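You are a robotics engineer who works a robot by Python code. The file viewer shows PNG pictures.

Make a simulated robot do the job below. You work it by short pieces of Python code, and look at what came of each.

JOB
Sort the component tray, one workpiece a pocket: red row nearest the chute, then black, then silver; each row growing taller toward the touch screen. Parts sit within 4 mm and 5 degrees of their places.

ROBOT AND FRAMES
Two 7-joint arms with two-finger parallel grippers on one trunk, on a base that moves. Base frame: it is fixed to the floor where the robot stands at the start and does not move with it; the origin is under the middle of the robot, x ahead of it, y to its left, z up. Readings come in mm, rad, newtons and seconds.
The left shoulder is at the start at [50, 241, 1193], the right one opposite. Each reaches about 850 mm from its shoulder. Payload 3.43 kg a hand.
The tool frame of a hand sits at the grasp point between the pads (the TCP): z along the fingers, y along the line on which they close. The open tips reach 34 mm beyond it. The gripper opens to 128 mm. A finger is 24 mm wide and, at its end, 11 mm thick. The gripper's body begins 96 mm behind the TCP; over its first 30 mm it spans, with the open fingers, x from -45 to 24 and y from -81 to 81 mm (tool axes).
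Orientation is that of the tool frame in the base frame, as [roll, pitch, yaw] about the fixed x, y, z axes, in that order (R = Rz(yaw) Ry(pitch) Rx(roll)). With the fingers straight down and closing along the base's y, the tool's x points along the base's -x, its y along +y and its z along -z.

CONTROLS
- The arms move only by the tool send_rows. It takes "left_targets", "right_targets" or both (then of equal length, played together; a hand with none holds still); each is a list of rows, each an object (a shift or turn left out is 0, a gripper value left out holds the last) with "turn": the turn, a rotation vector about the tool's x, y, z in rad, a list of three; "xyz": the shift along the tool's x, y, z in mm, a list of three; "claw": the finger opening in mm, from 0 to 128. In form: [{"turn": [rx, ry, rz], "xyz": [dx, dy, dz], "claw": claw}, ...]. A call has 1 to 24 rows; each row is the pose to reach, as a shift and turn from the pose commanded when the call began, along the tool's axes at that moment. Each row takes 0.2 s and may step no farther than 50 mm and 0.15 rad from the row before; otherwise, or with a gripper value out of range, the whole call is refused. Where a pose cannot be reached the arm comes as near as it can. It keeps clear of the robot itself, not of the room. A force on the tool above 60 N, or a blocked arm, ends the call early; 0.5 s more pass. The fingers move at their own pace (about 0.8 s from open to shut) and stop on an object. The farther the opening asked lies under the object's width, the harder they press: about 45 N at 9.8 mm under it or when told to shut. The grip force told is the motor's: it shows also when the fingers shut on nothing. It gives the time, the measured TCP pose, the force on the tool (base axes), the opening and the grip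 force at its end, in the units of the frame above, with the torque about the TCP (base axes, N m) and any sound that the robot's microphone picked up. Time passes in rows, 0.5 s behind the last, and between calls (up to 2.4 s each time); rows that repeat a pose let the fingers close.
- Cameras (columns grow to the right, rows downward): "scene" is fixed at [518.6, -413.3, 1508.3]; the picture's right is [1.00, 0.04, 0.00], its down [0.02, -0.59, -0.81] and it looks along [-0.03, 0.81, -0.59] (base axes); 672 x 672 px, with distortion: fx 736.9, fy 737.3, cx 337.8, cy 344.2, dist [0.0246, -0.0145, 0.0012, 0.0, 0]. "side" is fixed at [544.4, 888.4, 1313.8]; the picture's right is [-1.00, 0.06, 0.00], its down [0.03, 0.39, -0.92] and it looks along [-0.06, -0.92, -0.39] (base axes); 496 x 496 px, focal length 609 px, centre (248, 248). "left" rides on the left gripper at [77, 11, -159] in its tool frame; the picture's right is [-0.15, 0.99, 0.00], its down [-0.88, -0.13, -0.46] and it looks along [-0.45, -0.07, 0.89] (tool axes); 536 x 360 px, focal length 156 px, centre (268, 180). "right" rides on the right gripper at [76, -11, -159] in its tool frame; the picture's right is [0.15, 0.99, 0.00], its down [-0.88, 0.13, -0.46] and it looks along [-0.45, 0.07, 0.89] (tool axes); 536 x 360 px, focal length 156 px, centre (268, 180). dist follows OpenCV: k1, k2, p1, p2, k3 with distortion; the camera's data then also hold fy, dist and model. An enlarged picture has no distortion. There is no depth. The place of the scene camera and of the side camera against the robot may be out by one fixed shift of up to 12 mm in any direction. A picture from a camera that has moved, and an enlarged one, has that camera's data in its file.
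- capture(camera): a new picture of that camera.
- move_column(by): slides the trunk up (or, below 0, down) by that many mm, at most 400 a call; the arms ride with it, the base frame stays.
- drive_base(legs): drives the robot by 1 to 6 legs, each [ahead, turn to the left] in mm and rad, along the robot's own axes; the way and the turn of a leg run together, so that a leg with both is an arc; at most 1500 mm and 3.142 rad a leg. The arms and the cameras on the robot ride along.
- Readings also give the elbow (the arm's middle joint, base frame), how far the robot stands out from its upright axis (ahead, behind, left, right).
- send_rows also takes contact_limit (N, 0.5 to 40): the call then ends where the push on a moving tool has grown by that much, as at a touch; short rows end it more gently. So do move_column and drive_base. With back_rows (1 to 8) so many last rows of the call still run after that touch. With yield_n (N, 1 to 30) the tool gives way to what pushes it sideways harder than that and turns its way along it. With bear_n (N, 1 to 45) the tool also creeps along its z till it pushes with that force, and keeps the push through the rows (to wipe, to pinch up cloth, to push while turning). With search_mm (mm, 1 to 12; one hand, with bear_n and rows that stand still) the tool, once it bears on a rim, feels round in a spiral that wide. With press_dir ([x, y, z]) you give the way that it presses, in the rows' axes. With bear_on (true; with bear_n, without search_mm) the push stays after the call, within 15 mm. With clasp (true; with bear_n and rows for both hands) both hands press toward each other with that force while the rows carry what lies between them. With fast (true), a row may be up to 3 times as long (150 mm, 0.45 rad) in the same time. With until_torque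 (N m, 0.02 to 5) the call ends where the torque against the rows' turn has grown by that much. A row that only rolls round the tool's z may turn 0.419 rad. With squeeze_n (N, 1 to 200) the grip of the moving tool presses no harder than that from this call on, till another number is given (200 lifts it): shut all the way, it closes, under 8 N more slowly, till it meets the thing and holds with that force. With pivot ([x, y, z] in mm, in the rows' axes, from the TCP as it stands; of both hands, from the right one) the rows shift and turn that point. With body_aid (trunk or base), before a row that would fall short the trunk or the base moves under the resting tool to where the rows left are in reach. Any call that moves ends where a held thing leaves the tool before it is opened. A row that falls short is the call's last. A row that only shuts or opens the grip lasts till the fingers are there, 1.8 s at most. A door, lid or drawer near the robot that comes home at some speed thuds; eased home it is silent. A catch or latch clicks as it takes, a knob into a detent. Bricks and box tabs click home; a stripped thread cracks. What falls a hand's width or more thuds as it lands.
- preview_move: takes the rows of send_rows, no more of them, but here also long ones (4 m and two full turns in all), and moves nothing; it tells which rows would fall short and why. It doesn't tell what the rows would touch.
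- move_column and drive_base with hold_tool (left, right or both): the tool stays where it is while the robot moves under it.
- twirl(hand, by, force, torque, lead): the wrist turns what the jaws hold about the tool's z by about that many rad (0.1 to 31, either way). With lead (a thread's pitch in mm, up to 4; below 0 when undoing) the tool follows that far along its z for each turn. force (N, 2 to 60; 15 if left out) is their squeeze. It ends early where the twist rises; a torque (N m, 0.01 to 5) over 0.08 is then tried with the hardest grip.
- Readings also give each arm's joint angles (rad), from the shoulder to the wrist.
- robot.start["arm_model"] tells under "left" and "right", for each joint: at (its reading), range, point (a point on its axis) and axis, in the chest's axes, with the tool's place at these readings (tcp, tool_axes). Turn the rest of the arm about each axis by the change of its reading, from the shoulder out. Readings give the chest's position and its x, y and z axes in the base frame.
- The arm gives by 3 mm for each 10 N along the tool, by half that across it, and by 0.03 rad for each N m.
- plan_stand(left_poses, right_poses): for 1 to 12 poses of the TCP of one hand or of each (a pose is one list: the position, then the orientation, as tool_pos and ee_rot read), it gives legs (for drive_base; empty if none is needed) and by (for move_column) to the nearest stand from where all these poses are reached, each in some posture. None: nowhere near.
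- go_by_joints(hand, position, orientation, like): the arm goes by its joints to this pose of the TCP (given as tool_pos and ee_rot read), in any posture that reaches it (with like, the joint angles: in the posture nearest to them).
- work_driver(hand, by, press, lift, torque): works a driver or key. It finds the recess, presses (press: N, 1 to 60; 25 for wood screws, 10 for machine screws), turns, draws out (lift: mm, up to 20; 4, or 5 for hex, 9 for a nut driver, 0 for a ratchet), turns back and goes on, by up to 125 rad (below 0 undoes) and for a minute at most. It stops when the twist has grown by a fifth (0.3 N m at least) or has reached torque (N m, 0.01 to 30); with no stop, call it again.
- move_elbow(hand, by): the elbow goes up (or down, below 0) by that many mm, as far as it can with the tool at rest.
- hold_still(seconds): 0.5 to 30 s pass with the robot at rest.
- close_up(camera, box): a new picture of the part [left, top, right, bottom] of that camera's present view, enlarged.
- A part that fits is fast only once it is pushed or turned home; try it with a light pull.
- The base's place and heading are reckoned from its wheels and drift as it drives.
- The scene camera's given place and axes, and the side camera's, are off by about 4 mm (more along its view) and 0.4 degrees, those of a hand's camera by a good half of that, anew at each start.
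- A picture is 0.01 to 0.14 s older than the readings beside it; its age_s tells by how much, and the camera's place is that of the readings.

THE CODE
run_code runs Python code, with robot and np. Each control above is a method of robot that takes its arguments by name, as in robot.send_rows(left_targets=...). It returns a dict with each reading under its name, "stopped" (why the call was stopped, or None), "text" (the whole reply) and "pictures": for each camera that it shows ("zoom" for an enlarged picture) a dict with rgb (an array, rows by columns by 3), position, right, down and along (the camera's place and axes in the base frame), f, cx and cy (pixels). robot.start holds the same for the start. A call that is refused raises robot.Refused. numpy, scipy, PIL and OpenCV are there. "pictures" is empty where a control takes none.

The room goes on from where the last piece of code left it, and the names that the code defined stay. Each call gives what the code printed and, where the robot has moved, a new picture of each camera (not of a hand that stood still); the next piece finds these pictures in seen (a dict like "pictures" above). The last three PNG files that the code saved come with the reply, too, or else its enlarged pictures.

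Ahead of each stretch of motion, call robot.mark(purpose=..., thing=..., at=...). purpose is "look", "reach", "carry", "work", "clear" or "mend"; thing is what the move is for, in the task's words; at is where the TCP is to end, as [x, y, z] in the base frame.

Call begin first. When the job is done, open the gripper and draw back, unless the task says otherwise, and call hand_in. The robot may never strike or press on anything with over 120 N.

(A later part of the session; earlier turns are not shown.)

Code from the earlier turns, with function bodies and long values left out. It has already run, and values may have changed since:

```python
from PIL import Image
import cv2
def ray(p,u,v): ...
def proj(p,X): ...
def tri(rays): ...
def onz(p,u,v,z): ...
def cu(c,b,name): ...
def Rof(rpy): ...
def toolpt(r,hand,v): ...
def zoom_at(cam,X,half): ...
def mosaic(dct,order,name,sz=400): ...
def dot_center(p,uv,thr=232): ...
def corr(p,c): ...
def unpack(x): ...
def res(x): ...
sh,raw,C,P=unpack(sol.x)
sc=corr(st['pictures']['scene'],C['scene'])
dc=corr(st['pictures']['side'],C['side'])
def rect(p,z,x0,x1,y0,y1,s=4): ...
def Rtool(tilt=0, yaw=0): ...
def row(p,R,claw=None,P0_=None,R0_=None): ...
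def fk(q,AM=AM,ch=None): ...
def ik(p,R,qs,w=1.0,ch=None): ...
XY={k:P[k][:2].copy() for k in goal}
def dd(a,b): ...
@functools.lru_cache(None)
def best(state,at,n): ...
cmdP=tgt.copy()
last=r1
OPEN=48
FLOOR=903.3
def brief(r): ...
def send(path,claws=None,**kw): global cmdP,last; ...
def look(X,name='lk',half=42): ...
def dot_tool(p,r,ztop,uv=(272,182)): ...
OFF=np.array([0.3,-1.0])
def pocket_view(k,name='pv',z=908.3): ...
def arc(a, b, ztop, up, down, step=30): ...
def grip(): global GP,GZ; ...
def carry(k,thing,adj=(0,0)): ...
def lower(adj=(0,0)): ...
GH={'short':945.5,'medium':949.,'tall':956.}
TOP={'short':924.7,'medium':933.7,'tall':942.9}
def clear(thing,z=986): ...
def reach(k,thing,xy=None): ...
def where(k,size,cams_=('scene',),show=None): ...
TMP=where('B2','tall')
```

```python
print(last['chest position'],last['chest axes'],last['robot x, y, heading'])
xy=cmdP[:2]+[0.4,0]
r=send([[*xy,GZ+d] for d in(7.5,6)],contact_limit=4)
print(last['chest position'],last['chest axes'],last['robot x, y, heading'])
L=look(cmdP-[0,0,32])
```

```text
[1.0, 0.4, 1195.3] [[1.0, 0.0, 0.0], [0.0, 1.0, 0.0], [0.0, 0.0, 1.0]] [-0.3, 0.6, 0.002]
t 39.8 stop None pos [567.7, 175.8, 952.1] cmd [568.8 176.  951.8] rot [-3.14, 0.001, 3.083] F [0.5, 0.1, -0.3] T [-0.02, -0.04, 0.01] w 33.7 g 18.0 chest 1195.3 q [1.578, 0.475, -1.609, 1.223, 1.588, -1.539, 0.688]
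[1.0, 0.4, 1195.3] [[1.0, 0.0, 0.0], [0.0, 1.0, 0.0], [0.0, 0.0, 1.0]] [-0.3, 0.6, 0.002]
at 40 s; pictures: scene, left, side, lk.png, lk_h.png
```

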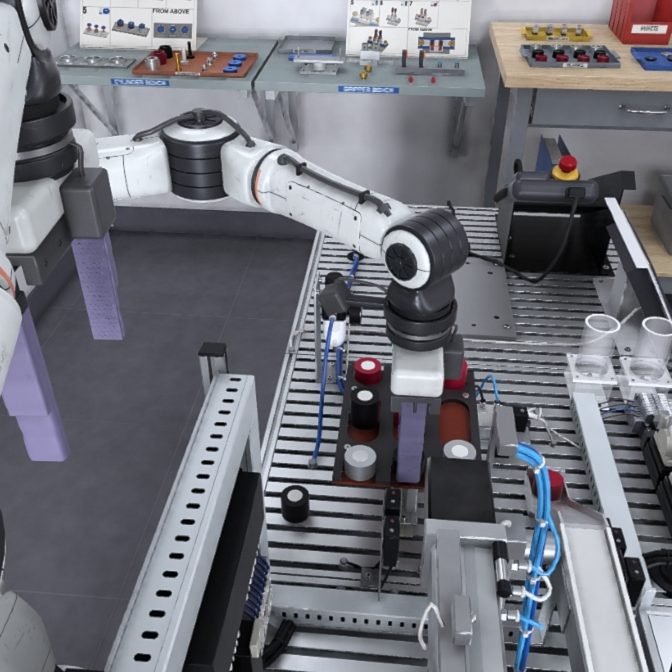

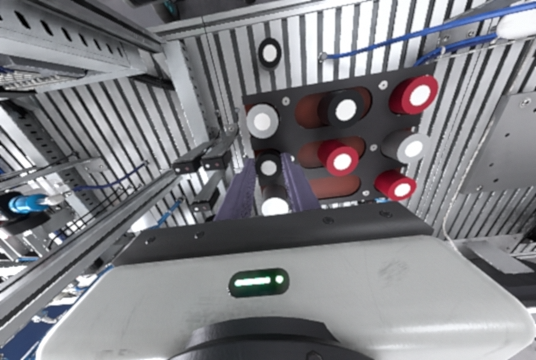

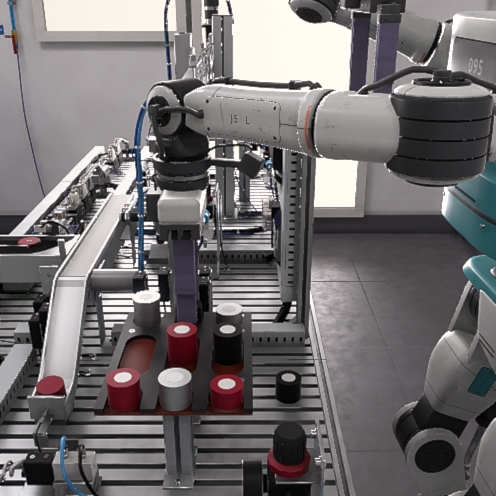

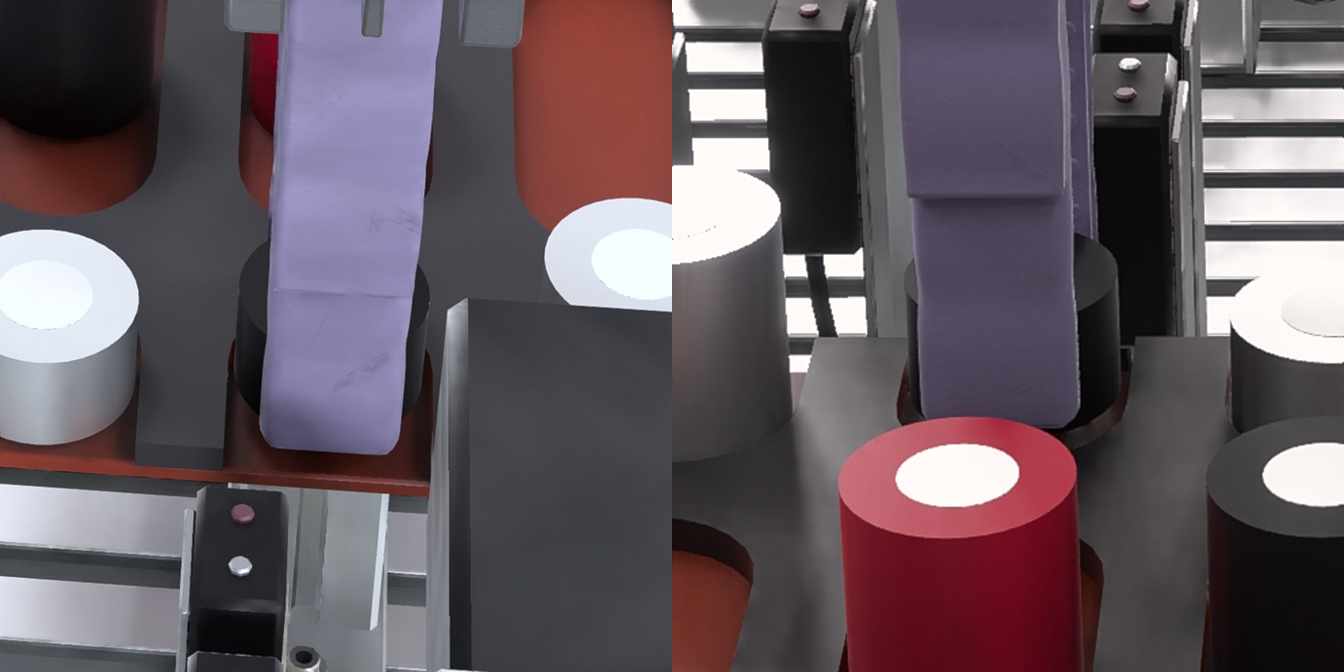

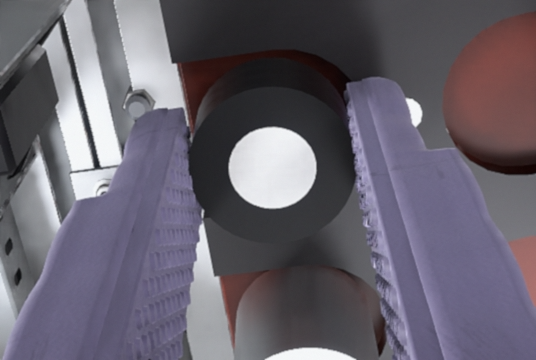

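```python
def lower(adj=(0,0),ds=(7.5,6,4,2,.3,-.7,-1.4)):
    xy=cmdP[:2]+adj
    r=send([[*xy,GZ+d] for d in ds],contact_limit=4)
    print('height over pick height',round(r['left_tool_pos'][2]-GZ,1))
    return r['left_tool_pos'][2]-GZ<2.5
assert lower(ds=(4,2,.3,-.7,-1.4))
clear('short black workpiece')
reach('C1','tall silver workpiece')
where('B1','short')
grip()
carry('C2','tall silver workpiece')
def hover_check(k,size,name='hc'):
    # draws the outline that the part would have if it hung exactly over its pocket
    h=last['left_tool_pos'][2]-GZ; out=look([*XY[k],FLOOR+h+8],name); ims=[]
    for p in out[:2]:
        im=p['rgb'].copy(); s=672/im.shape[0]; im=cv2.resize(im,(672,672),interpolation=cv2.INTER_CUBIC)
        for z in(FLOOR+h,TOP[size]-.4+h):
            for a in np.linspace(0,2*np.pi,40):
                u,v=proj(p,[XY[k][0]+17.5*np.cos(a),XY[k][1]+17.5*np.sin(a),z])*s; cv2.circle(im,(int(u),int(v)),1,(0,255,0),-1)
        ims.append(cv2.resize(im[136:536,136:536],(672,672),interpolation=cv2.INTER_CUBIC))
    Image.fromarray(np.hstack(ims)).save(name+'.png')
hover_check('C2','tall')
```

```text
t 41.1 stop None pos [569.3, 175.5, 946.5] cmd [568.8 176.  944.4] rot [-3.14, 0.003, 3.083] F [-0.5, 0.0, 0.2] T [0.01, 0.03, 0.0] w 33.7 g 17.7 chest 1195.4 q [1.566, 0.471, -1.611, 1.216, 1.581, -1.529, 0.684]
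height over pick height 0.7
t 42.5 stop None pos [567.7, 175.7, 987.1] cmd [568.8 176.  986. ] rot [-3.14, 0.003, 3.083] F [-0.4, -0.3, -0.1] T [0.0, -0.03, -0.03] w 47.6 g 0.0 chest 1197.3 q [1.634, 0.475, -1.592, 1.223, 1.621, -1.595, 0.688]
t 44.2 stop None pos [622.6, 170.5, 957.2] cmd [623.  172.1 956. ] rot [-3.14, 0.003, 3.083] F [-0.3, 0.3, 0.6] T [-0.02, -0.02, 0.02] w 47.6 g 0.0 chest 1197.3 q [1.567, 0.276, -1.581, 0.808, 1.574, -1.559, 0.473]
B1 short scene off [ 0.4 -0. ] dot dia 17.9
t 45.5 stop None pos [622.6, 170.6, 957.2] cmd [623.  172.1 956. ] rot [-3.14, 0.003, 3.083] F [0.2, -0.8, 0.7] T [-0.03, 0.02, -0.02] w 34.1 g 16.3 chest 1197.3 q [1.567, 0.276, -1.581, 0.81, 1.574, -1.559, 0.473]
t 48.4 stop None pos [628.1, 269.8, 967.9] cmd [628.7 269.8 966.2] rot [-3.14, 0.003, 3.083] F [0.8, -0.5, -0.4] T [-0.02, 0.03, 0.01] w 34.1 g 16.5 chest 1193.1 q [1.611, 0.436, -1.628, 0.789, 1.623, -1.566, 0.291]
at 48 s; pictures: scene, left, side, hc_h.png, hc.png
```

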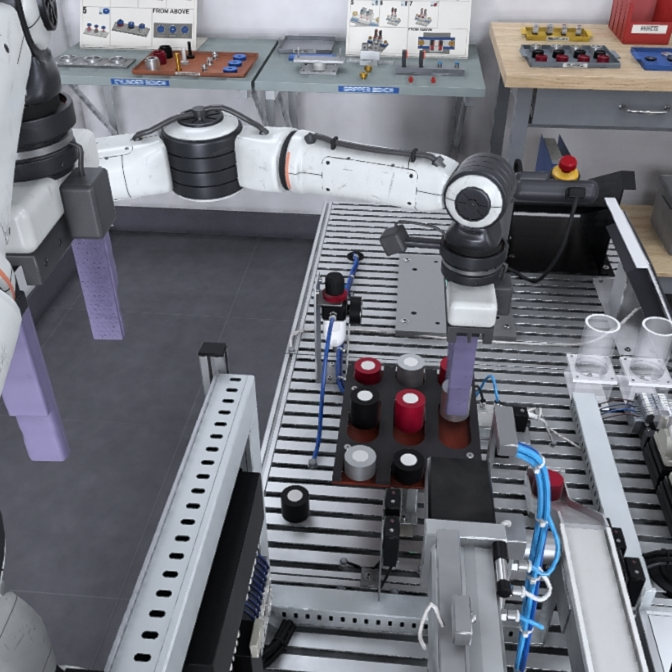

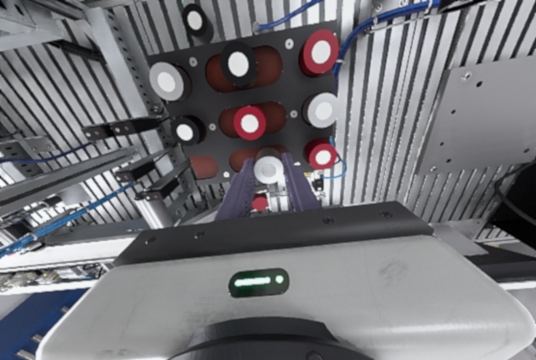

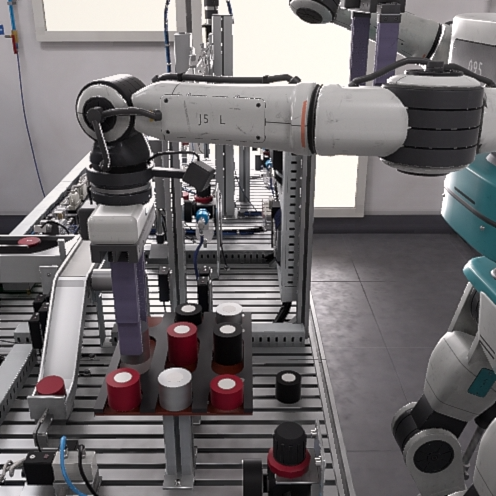

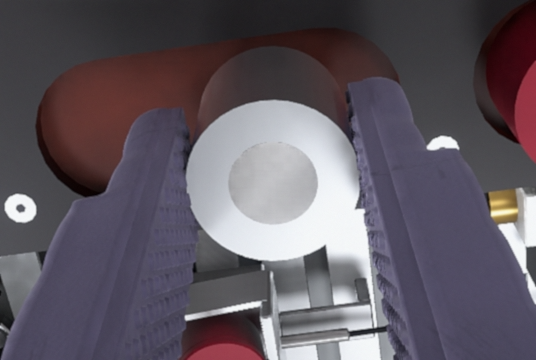

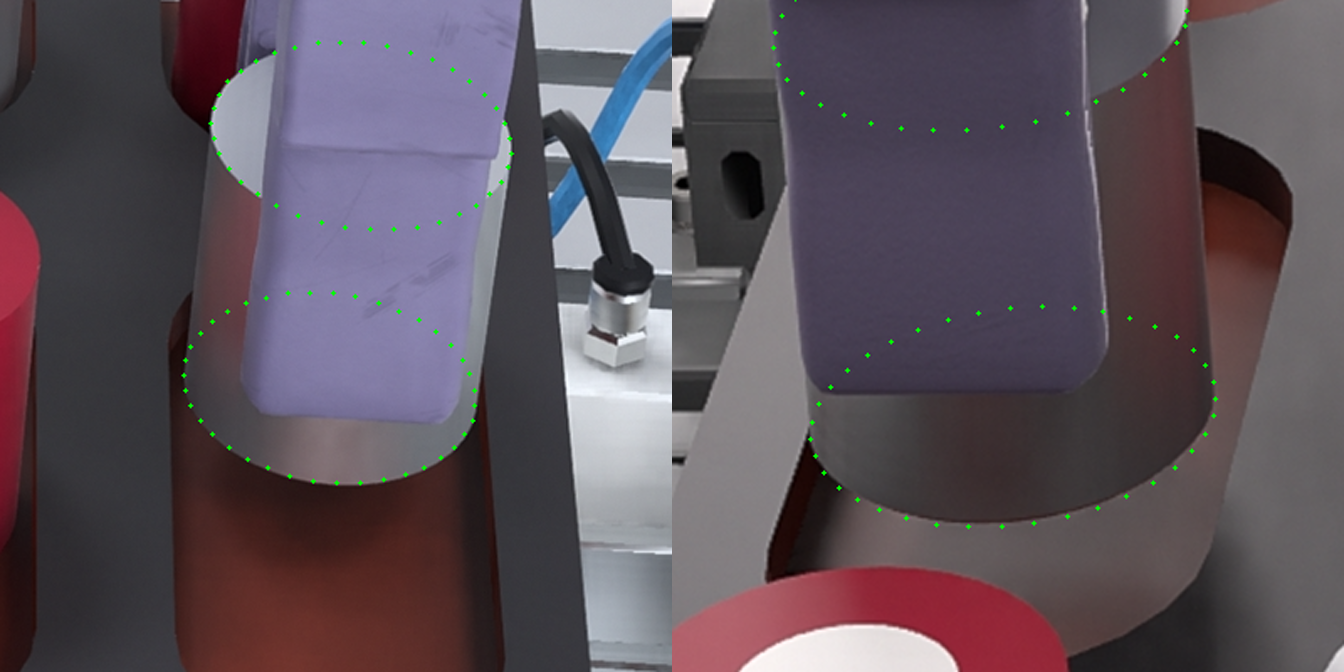

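```python
assert lower((-0.3,0))
clear('tall silver workpiece')
reach('A3','short red workpiece')
TMP2=where('C2','tall'); pocket_view('C1')
grip()
carry('C1','short red workpiece',adj=(0,0.8))
hover_check('C1','short')
```

```text
t 50.2 stop None pos [627.5, 270.6, 956.7] cmd [628.4 269.8 955.8] rot [-3.14, 0.003, 3.083] F [-0.3, 0.5, -1.2] T [0.03, -0.02, -0.02] w 34.1 g 17.6 chest 1193.1 q [1.592, 0.438, -1.627, 0.791, 1.616, -1.55, 0.291]
height over pick height -0.5
t 51.7 stop None pos [628.0, 271.1, 985.4] cmd [628.4 269.8 986. ] rot [-3.14, 0.003, 3.083] F [-0.3, -0.3, 0.2] T [0.0, -0.01, -0.02] w 48.5 g 0.1 chest 1193.1 q [1.634, 0.435, -1.606, 0.782, 1.616, -1.604, 0.286]
t 54.0 stop None pos [521.7, 347.2, 945.1] cmd [523.5 345.9 945.5] rot [3.141, 0.001, 3.083] F [-0.1, 0.5, 0.1] T [-0.01, -0.01, -0.01] w 48.5 g 0.0 chest 1194.3 q [1.566, 0.929, -1.611, 1.445, 1.573, -1.527, 0.457]
C2 tall scene off [-0.3  0.4] dot dia 18.2
t 55.5 stop None pos [521.7, 347.2, 945.3] cmd [523.5 345.9 945.5] rot [3.141, 0.003, 3.083] F [-0.2, 0.0, -0.3] T [0.01, -0.01, 0.01] w 33.9 g 17.3 chest 1194.3 q [1.566, 0.929, -1.611, 1.447, 1.573, -1.527, 0.457]
t 59.0 stop None pos [624.5, 173.1, 954.4] cmd [623.  172.9 954.3] rot [3.141, 0.003, 3.083] F [1.1, 0.3, -0.7] T [-0.01, -0.05, 0.04] w 33.9 g 18.1 chest 1194.1 q [1.573, 0.272, -1.588, 0.798, 1.583, -1.559, 0.464]
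at 59 s; pictures: scene, left, side, pv.png, hc_h.png, hc.png
```

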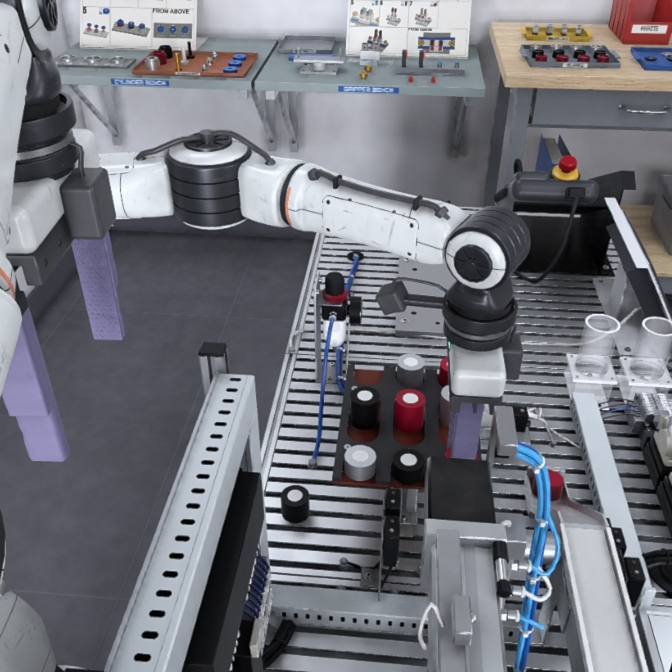

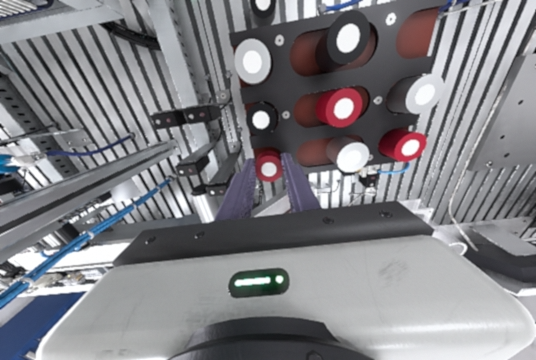

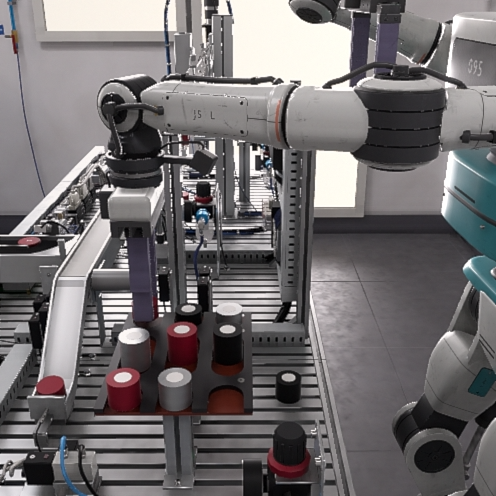

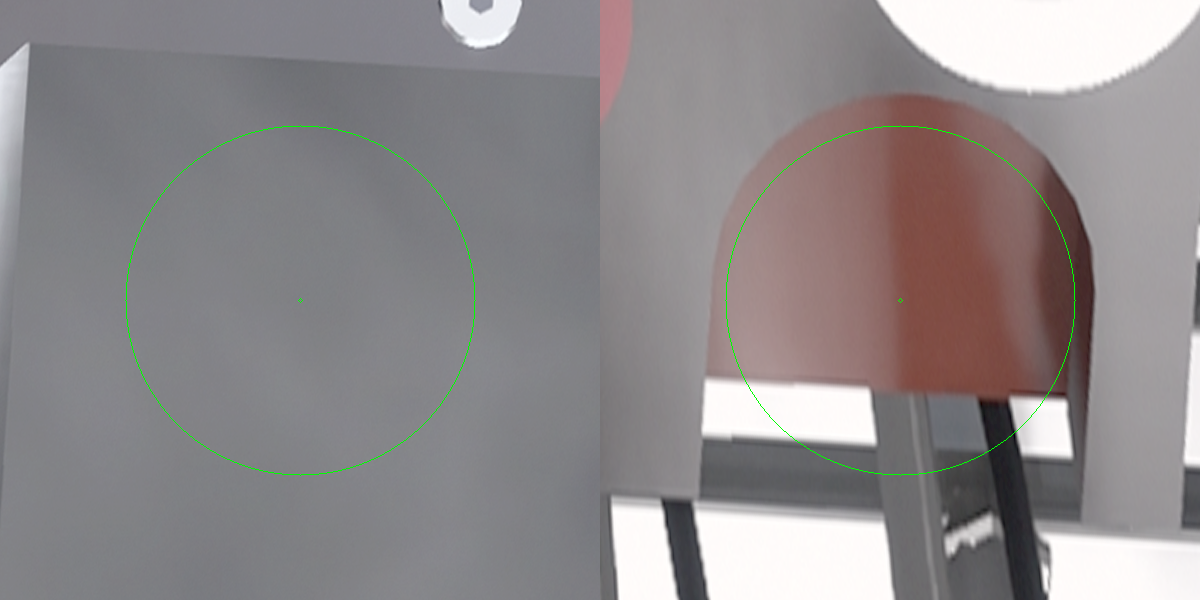

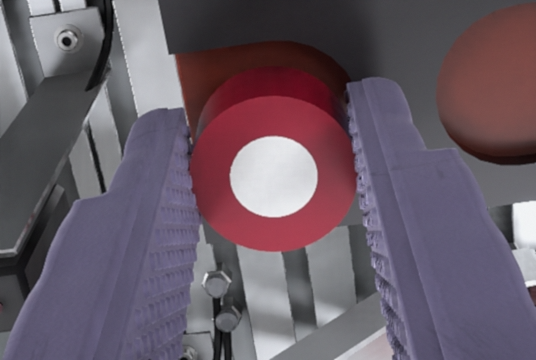

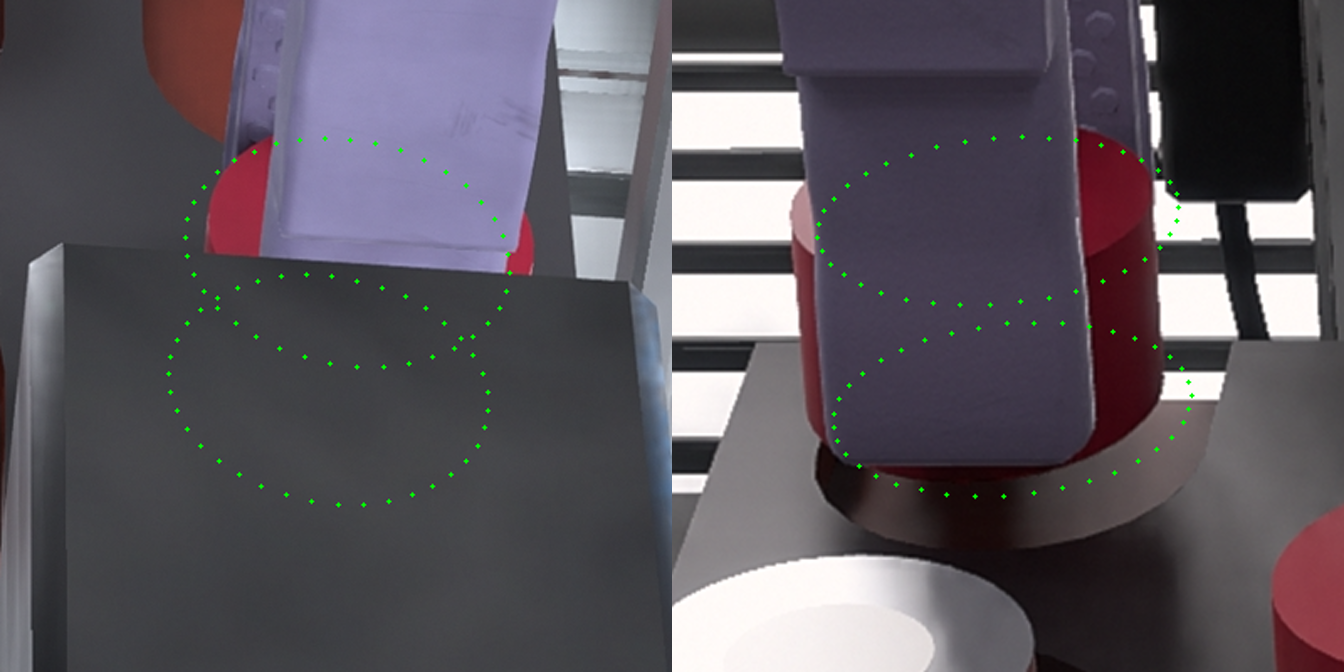

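```python
xy=cmdP[:2]+[-1.8,0]
r=send([[*xy,GZ+d] for d in(7.5,6)],contact_limit=4)
hover_check('C1','short')
```

```text
t 59.8 stop None pos [621.5, 173.2, 952.9] cmd [621.2 172.9 951.3] rot [3.141, 0.003, 3.083] F [-0.1, 0.5, -0.3] T [0.0, -0.01, 0.02] w 33.9 g 17.4 chest 1194.1 q [1.569, 0.286, -1.588, 0.824, 1.581, -1.555, 0.478]
at 60 s; pictures: scene, side, hc_h.png, hc.png
```

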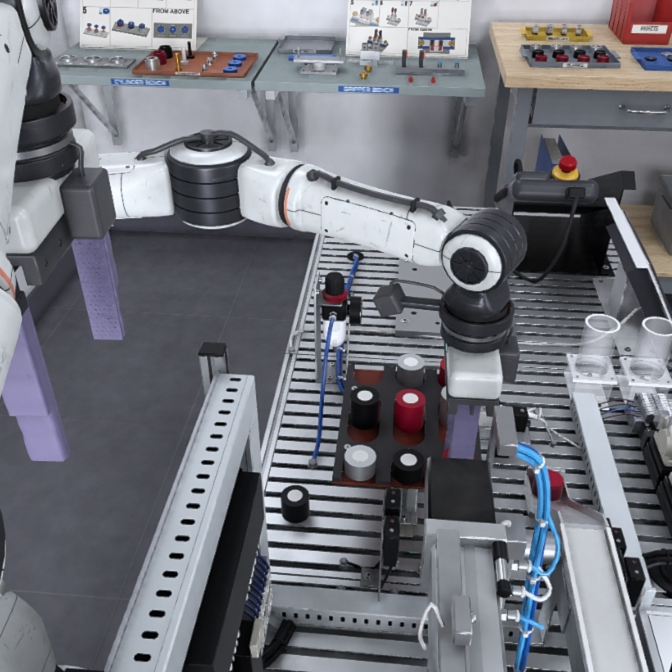

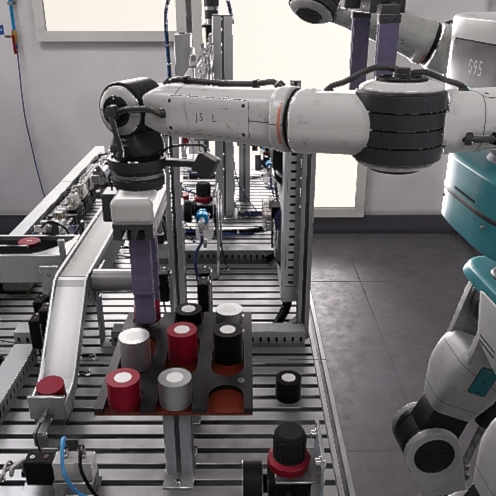

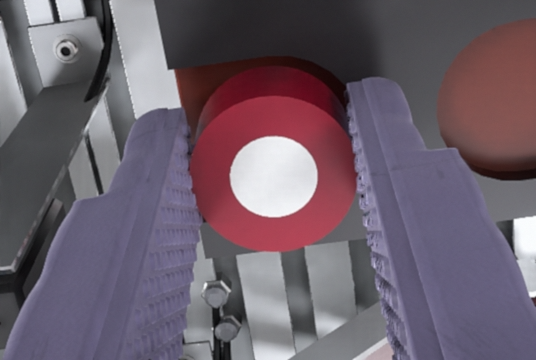

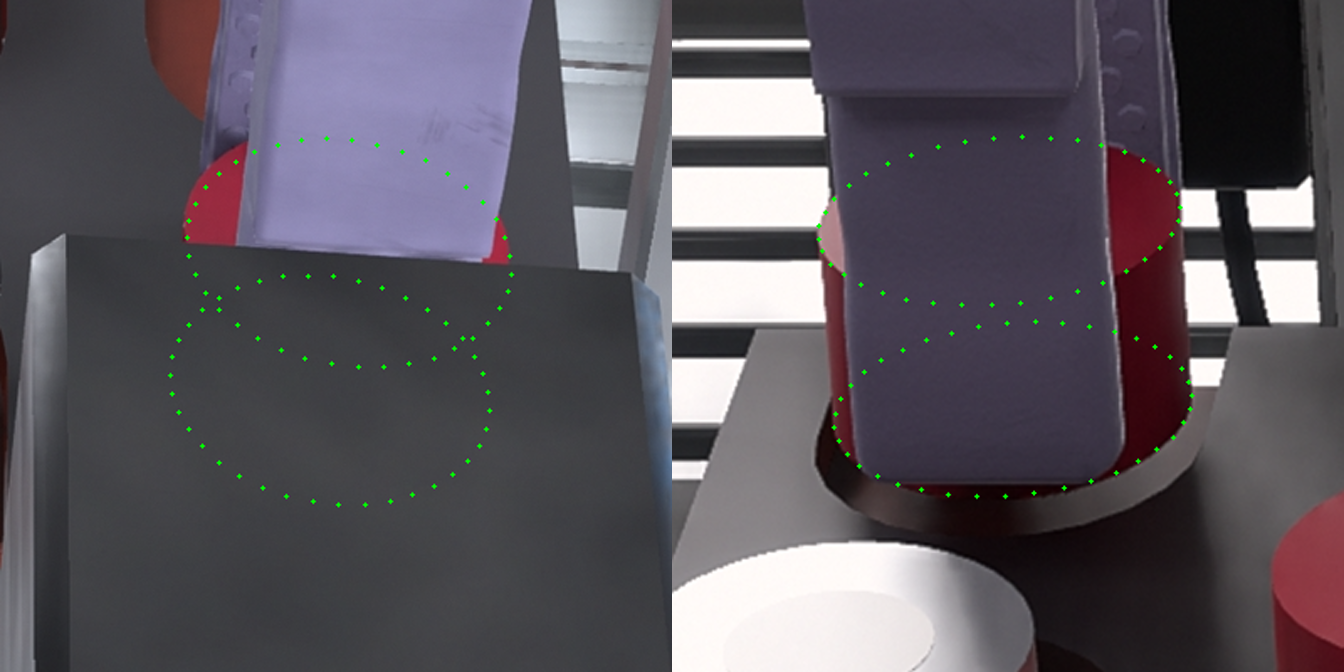

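```python
assert lower(ds=(4,2,.3,-.7,-1.4))
clear('short red workpiece')
reach('C2','tall silver workpiece',TMP2)
pocket_view('A3')
grip(); gx=GP[0]-cmdP[0]; print('grip offset',gx)
carry('A3','tall silver workpiece',adj=(0.5+0.8*gx,-0.6))
hover_check('A3','tall')
```

```text
t 61.2 stop None pos [622.1, 173.0, 944.0] cmd [621.2 172.9 943.9] rot [-3.14, 0.003, 3.083] F [-0.3, -0.1, -0.3] T [-0.04, 0.02, 0.04] w 33.9 g 17.5 chest 1193.9 q [1.574, 0.281, -1.637, 0.815, 1.616, -1.525, 0.473]
height over pick height -1.3
t 62.6 stop None pos [621.7, 173.6, 987.1] cmd [621.2 172.9 986. ] rot [-3.14, 0.003, 3.083] F [0.4, -0.3, 0.8] T [0.0, -0.02, -0.01] w 47.7 g 0.0 chest 1193.9 q [1.635, 0.284, -1.602, 0.819, 1.623, -1.602, 0.475]
t 64.8 stop None pos [630.1, 270.0, 956.2] cmd [628.4 270.2 956. ] rot [3.141, 0.001, 3.08] F [0.3, -0.3, 0.6] T [0.03, -0.03, 0.01] w 47.7 g 0.0 chest 1195.5 q [1.578, 0.431, -1.609, 0.775, 1.6, -1.55, 0.283]
t 66.2 stop None pos [630.1, 270.1, 956.2] cmd [628.4 270.2 956. ] rot [3.141, 0.001, 3.08] F [0.6, 0.8, -0.3] T [0.0, 0.0, 0.03] w 34.2 g 17.6 chest 1195.5 q [1.578, 0.431, -1.609, 0.775, 1.599, -1.55, 0.283]
grip offset 1.7303411621653595
t 69.4 stop None pos [527.3, 344.9, 967.5] cmd [525.4 345.3 965.2] rot [-3.141, -0.004, 3.079] F [0.2, -0.8, -0.5] T [0.02, 0.0, -0.02] w 34.2 g 16.9 chest 1195.2 q [1.609, 0.913, -1.604, 1.421, 1.597, -1.574, 0.447]
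at 69 s; pictures: scene, left, side, pv.png, hc_h.png, hc.png
```

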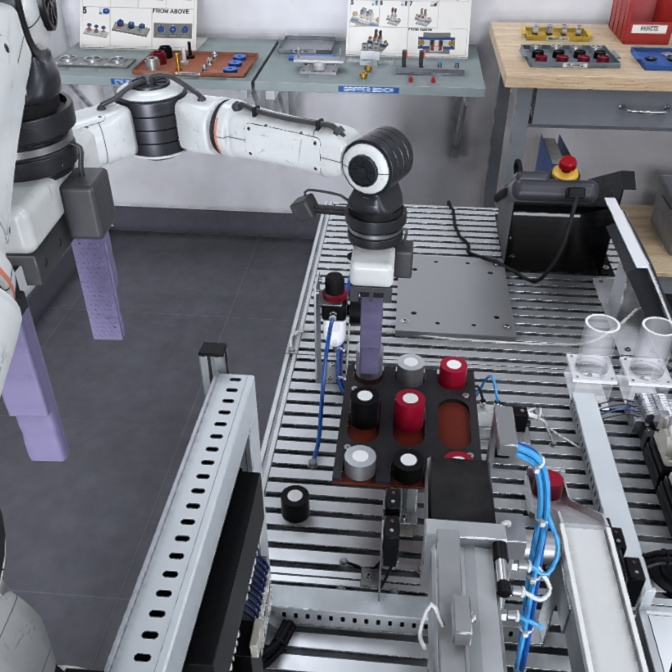

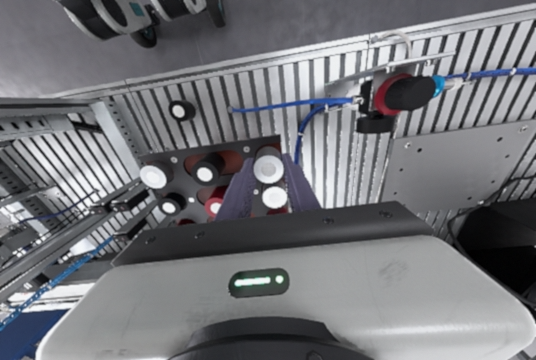

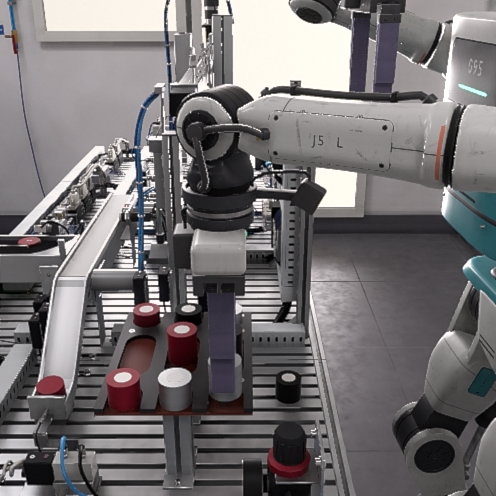

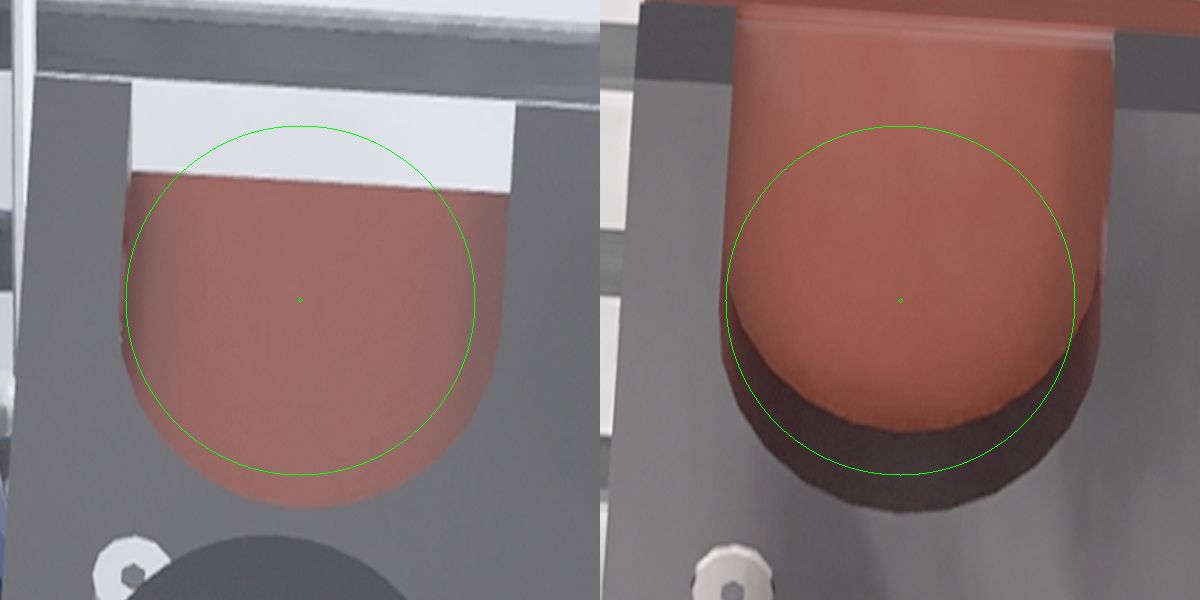

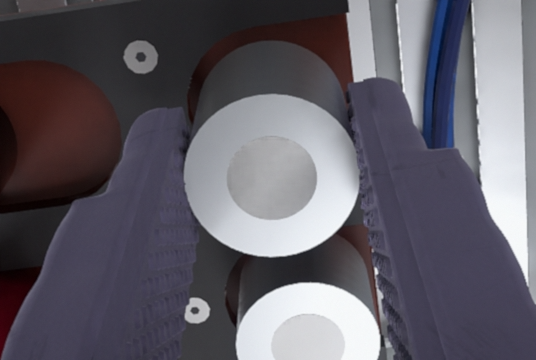

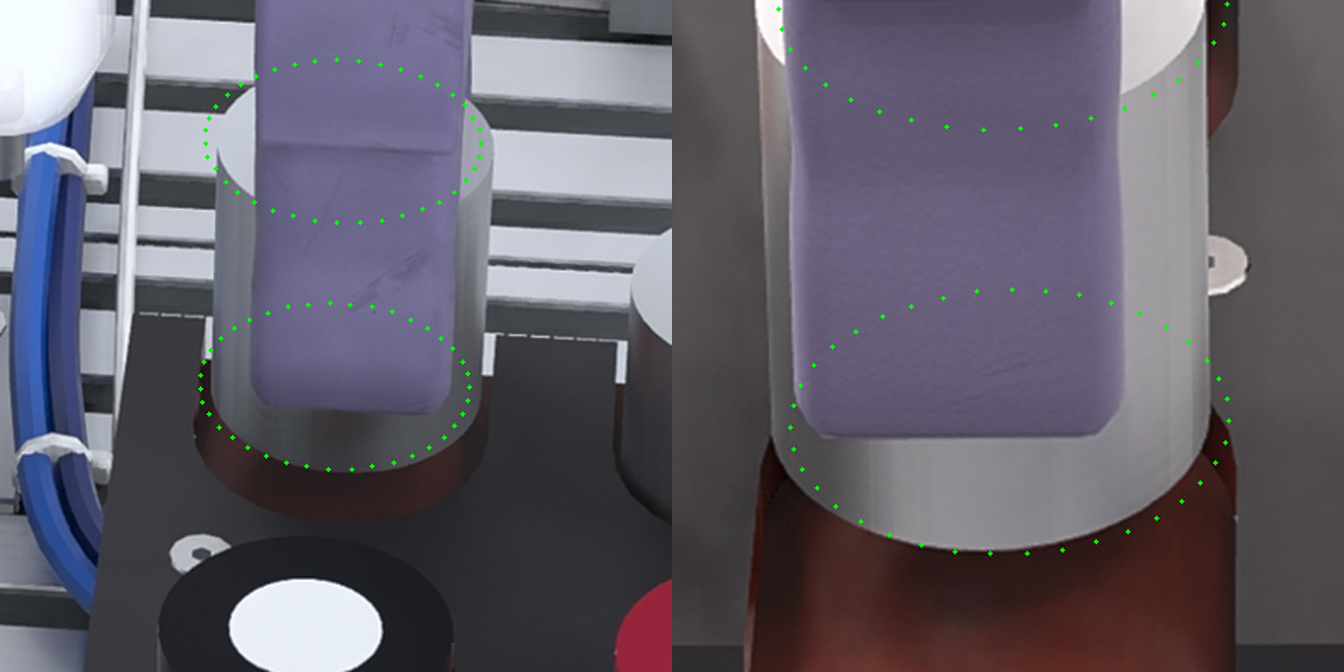

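```python
ims=[]
for cam,base,h in(('scene',sc,50),('side',dc,42)):
    u,v=proj(base,[627.5,257,908])
    p=corr(robot.close_up(camera=cam,box=[float(u-h),float(v-h),float(u+h),float(v+h)])['pictures']['zoom'],C[cam])
    im=rect(p,908,590,665,197,317,8); im=(255*(im/255.)**0.6).astype(np.uint8)
    cv2.circle(im,(int((XY['C2'][0]-590)*8),int((317-XY['C2'][1])*8)),140,(0,255,0),1); ims.append(im)
Image.fromarray(np.hstack(ims)).save('c2.png')
assert lower((0.8,0))
clear('tall silver workpiece')
reach('C3','medium red workpiece')
where('A3','tall'); where('C1','short',('side',))
```

```text
t 71.1 stop None pos [527.1, 345.3, 954.8] cmd [526.2 345.3 954.8] rot [-3.14, -0.003, 3.084] F [0.0, -0.3, -0.6] T [-0.01, -0.02, 0.01] w 34.2 g 17.3 chest 1195.2 q [1.588, 0.911, -1.606, 1.419, 1.587, -1.553, 0.449]
height over pick height -1.4
t 72.8 stop None pos [525.2, 345.0, 985.6] cmd [526.2 345.3 986. ] rot [-3.141, -0.002, 3.08] F [0.0, -1.1, 0.0] T [0.0, -0.04, 0.0] w 48.5 g 0.1 chest 1196.3 q [1.646, 0.916, -1.604, 1.428, 1.614, -1.606, 0.45]
t 75.0 stop None pos [633.0, 338.1, 951.0] cmd [633.4 339.9 949. ] rot [-3.141, -0.004, 3.08] F [0.3, -0.1, -0.4] T [0.0, -0.01, 0.0] w 48.5 g 0.1 chest 1196.3 q [1.553, 0.476, -1.562, 0.63, 1.562, -1.56, 0.094]
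A3 tall scene off [ 1.7 -1.2] dot dia 17.8
C1 short side off [0.9 0.2] dot dia 18.0
at 75 s; pictures: scene, left, side, c2.png
```

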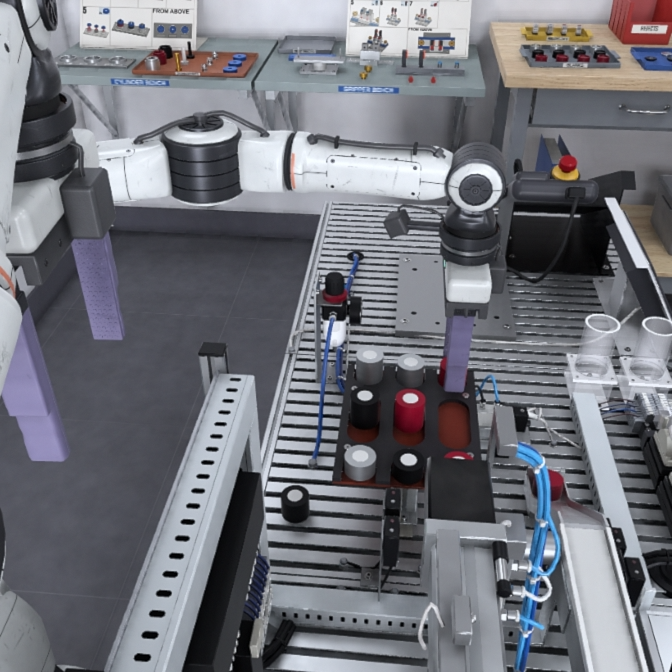

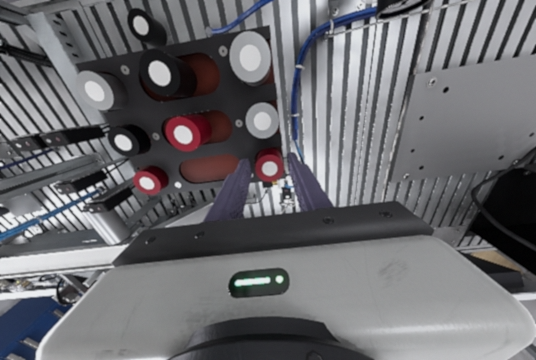

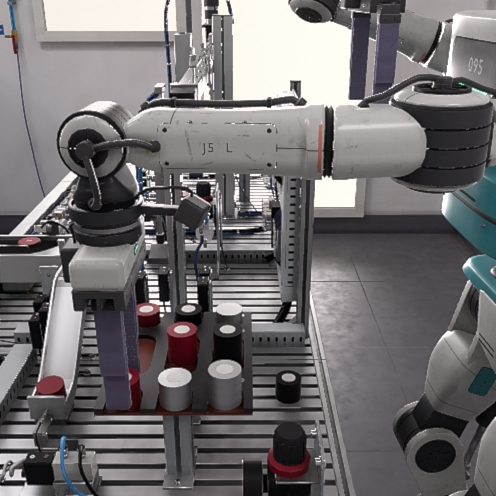

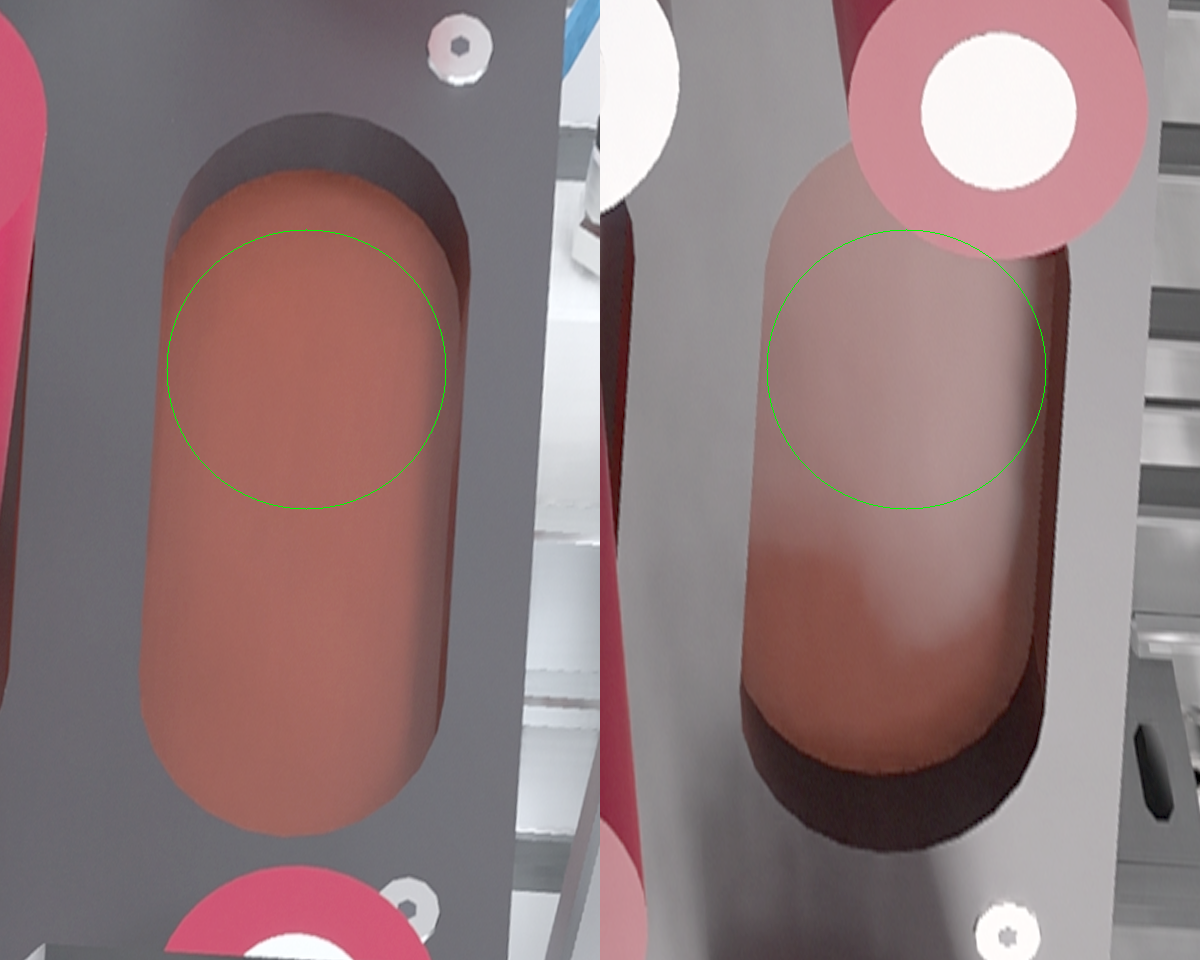

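```python
grip(); gx=GP[0]-cmdP[0]; print('grip offset',gx)
carry('C2','medium red workpiece',adj=(0.6+0.8*gx,-0.8))
hover_check('C2','medium')
```

```text
t 76.4 stop None pos [633.0, 338.1, 950.9] cmd [633.4 339.9 949. ] rot [-3.141, -0.002, 3.08] F [0.5, -0.9, 0.7] T [0.01, -0.02, -0.02] w 33.6 g 17.7 chest 1196.3 q [1.553, 0.475, -1.562, 0.63, 1.562, -1.56, 0.094]
grip offset -0.39812851043461706
t 79.3 stop None pos [628.8, 269.8, 962.7] cmd [629.  269.  959.9] rot [-3.141, -0.002, 3.08] F [-0.3, 0.2, -0.5] T [-0.03, 0.04, 0.0] w 33.6 g 17.5 chest 1194.8 q [1.58, 0.428, -1.583, 0.768, 1.585, -1.573, 0.281]
at 79 s; pictures: scene, left, side, hc_h.png, hc.png
```

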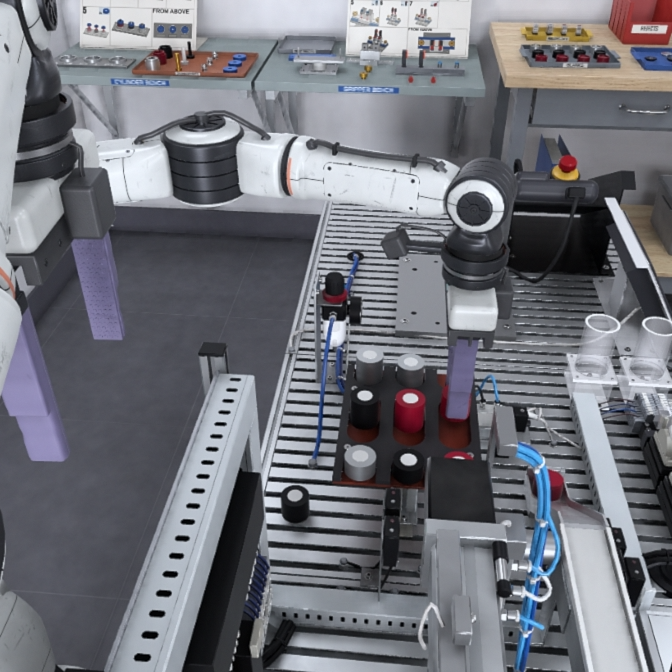

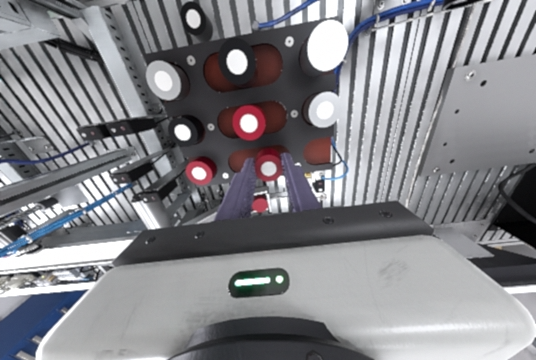

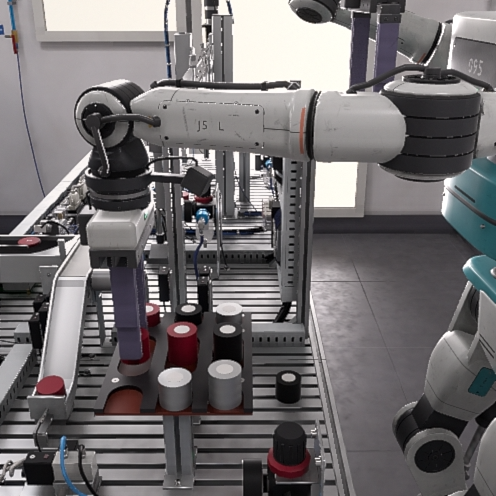

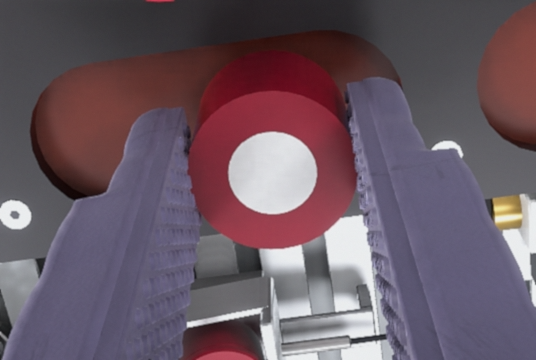

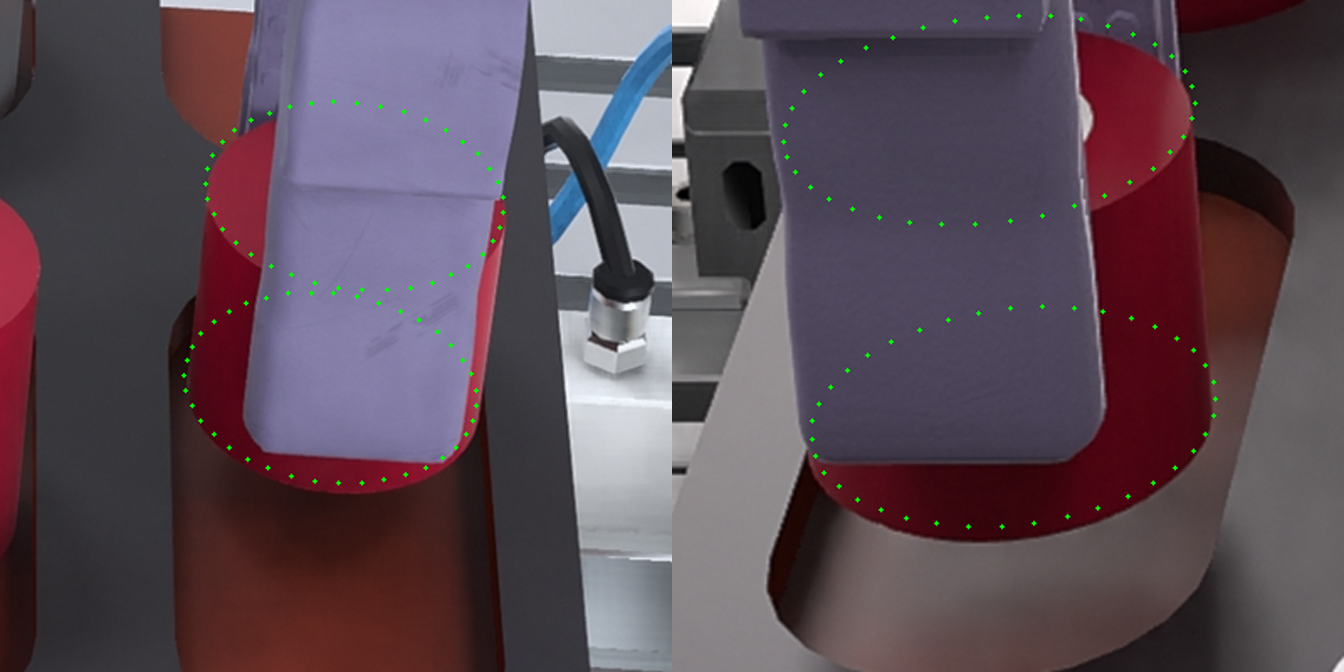

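```python
assert lower((0.2,0),ds=(7,4.5,2.2,.8,-.2,-.8))
clear('medium red workpiece')
reach('B2','tall red workpiece',TMP)
where('C2','medium'); pocket_view('C3')
grip(); gx=GP[0]-cmdP[0]; print('grip offset',gx)
carry('C3','tall red workpiece',adj=(0.3+0.8*gx,-0.3))
hover_check('C3','tall')
```

```text
t 80.6 stop None pos [630.2, 270.0, 951.5] cmd [629.2 269.  950.1] rot [-3.141, -0.002, 3.082] F [-0.4, 0.1, 1.1] T [-0.01, 0.01, -0.02] w 33.6 g 17.8 chest 1194.9 q [1.562, 0.426, -1.581, 0.766, 1.578, -1.557, 0.279]
height over pick height 0.6
t 82.4 stop None pos [628.2, 271.0, 986.0] cmd [629.2 269.  986. ] rot [-3.141, -0.002, 3.082] F [-0.4, -0.7, -0.2] T [-0.01, -0.01, -0.01] w 47.9 g 0.1 chest 1192.6 q [1.644, 0.426, -1.628, 0.766, 1.637, -1.602, 0.279]
t 84.0 stop None pos [573.4, 258.9, 957.9] cmd [573.4 259.3 956. ] rot [-3.141, -0.002, 3.082] F [0.0, -0.1, -0.9] T [0.01, 0.0, 0.02] w 47.9 g 0.1 chest 1192.6 q [1.597, 0.63, -1.613, 1.213, 1.6, -1.555, 0.522]
C2 medium scene off [1.1 0.1] dot dia 18.0
t 85.3 stop None pos [573.4, 258.9, 957.8] cmd [573.4 259.3 956. ] rot [-3.141, -0.002, 3.082] F [-0.2, 0.6, 0.9] T [0.01, -0.04, 0.0] w 33.8 g 16.9 chest 1192.6 q [1.597, 0.632, -1.613, 1.213, 1.6, -1.555, 0.522]
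grip offset -0.0015970913730143366
t 88.4 stop None pos [634.2, 339.2, 966.9] cmd [633.7 339.6 966.8] rot [-3.141, -0.002, 3.082] F [-0.3, -0.8, -1.1] T [0.02, 0.0, 0.01] w 33.8 g 17.5 chest 1193.9 q [1.587, 0.473, -1.571, 0.625, 1.574, -1.588, 0.091]
at 88 s; pictures: scene, left, side, pv.png, hc_h.png, hc.png
```

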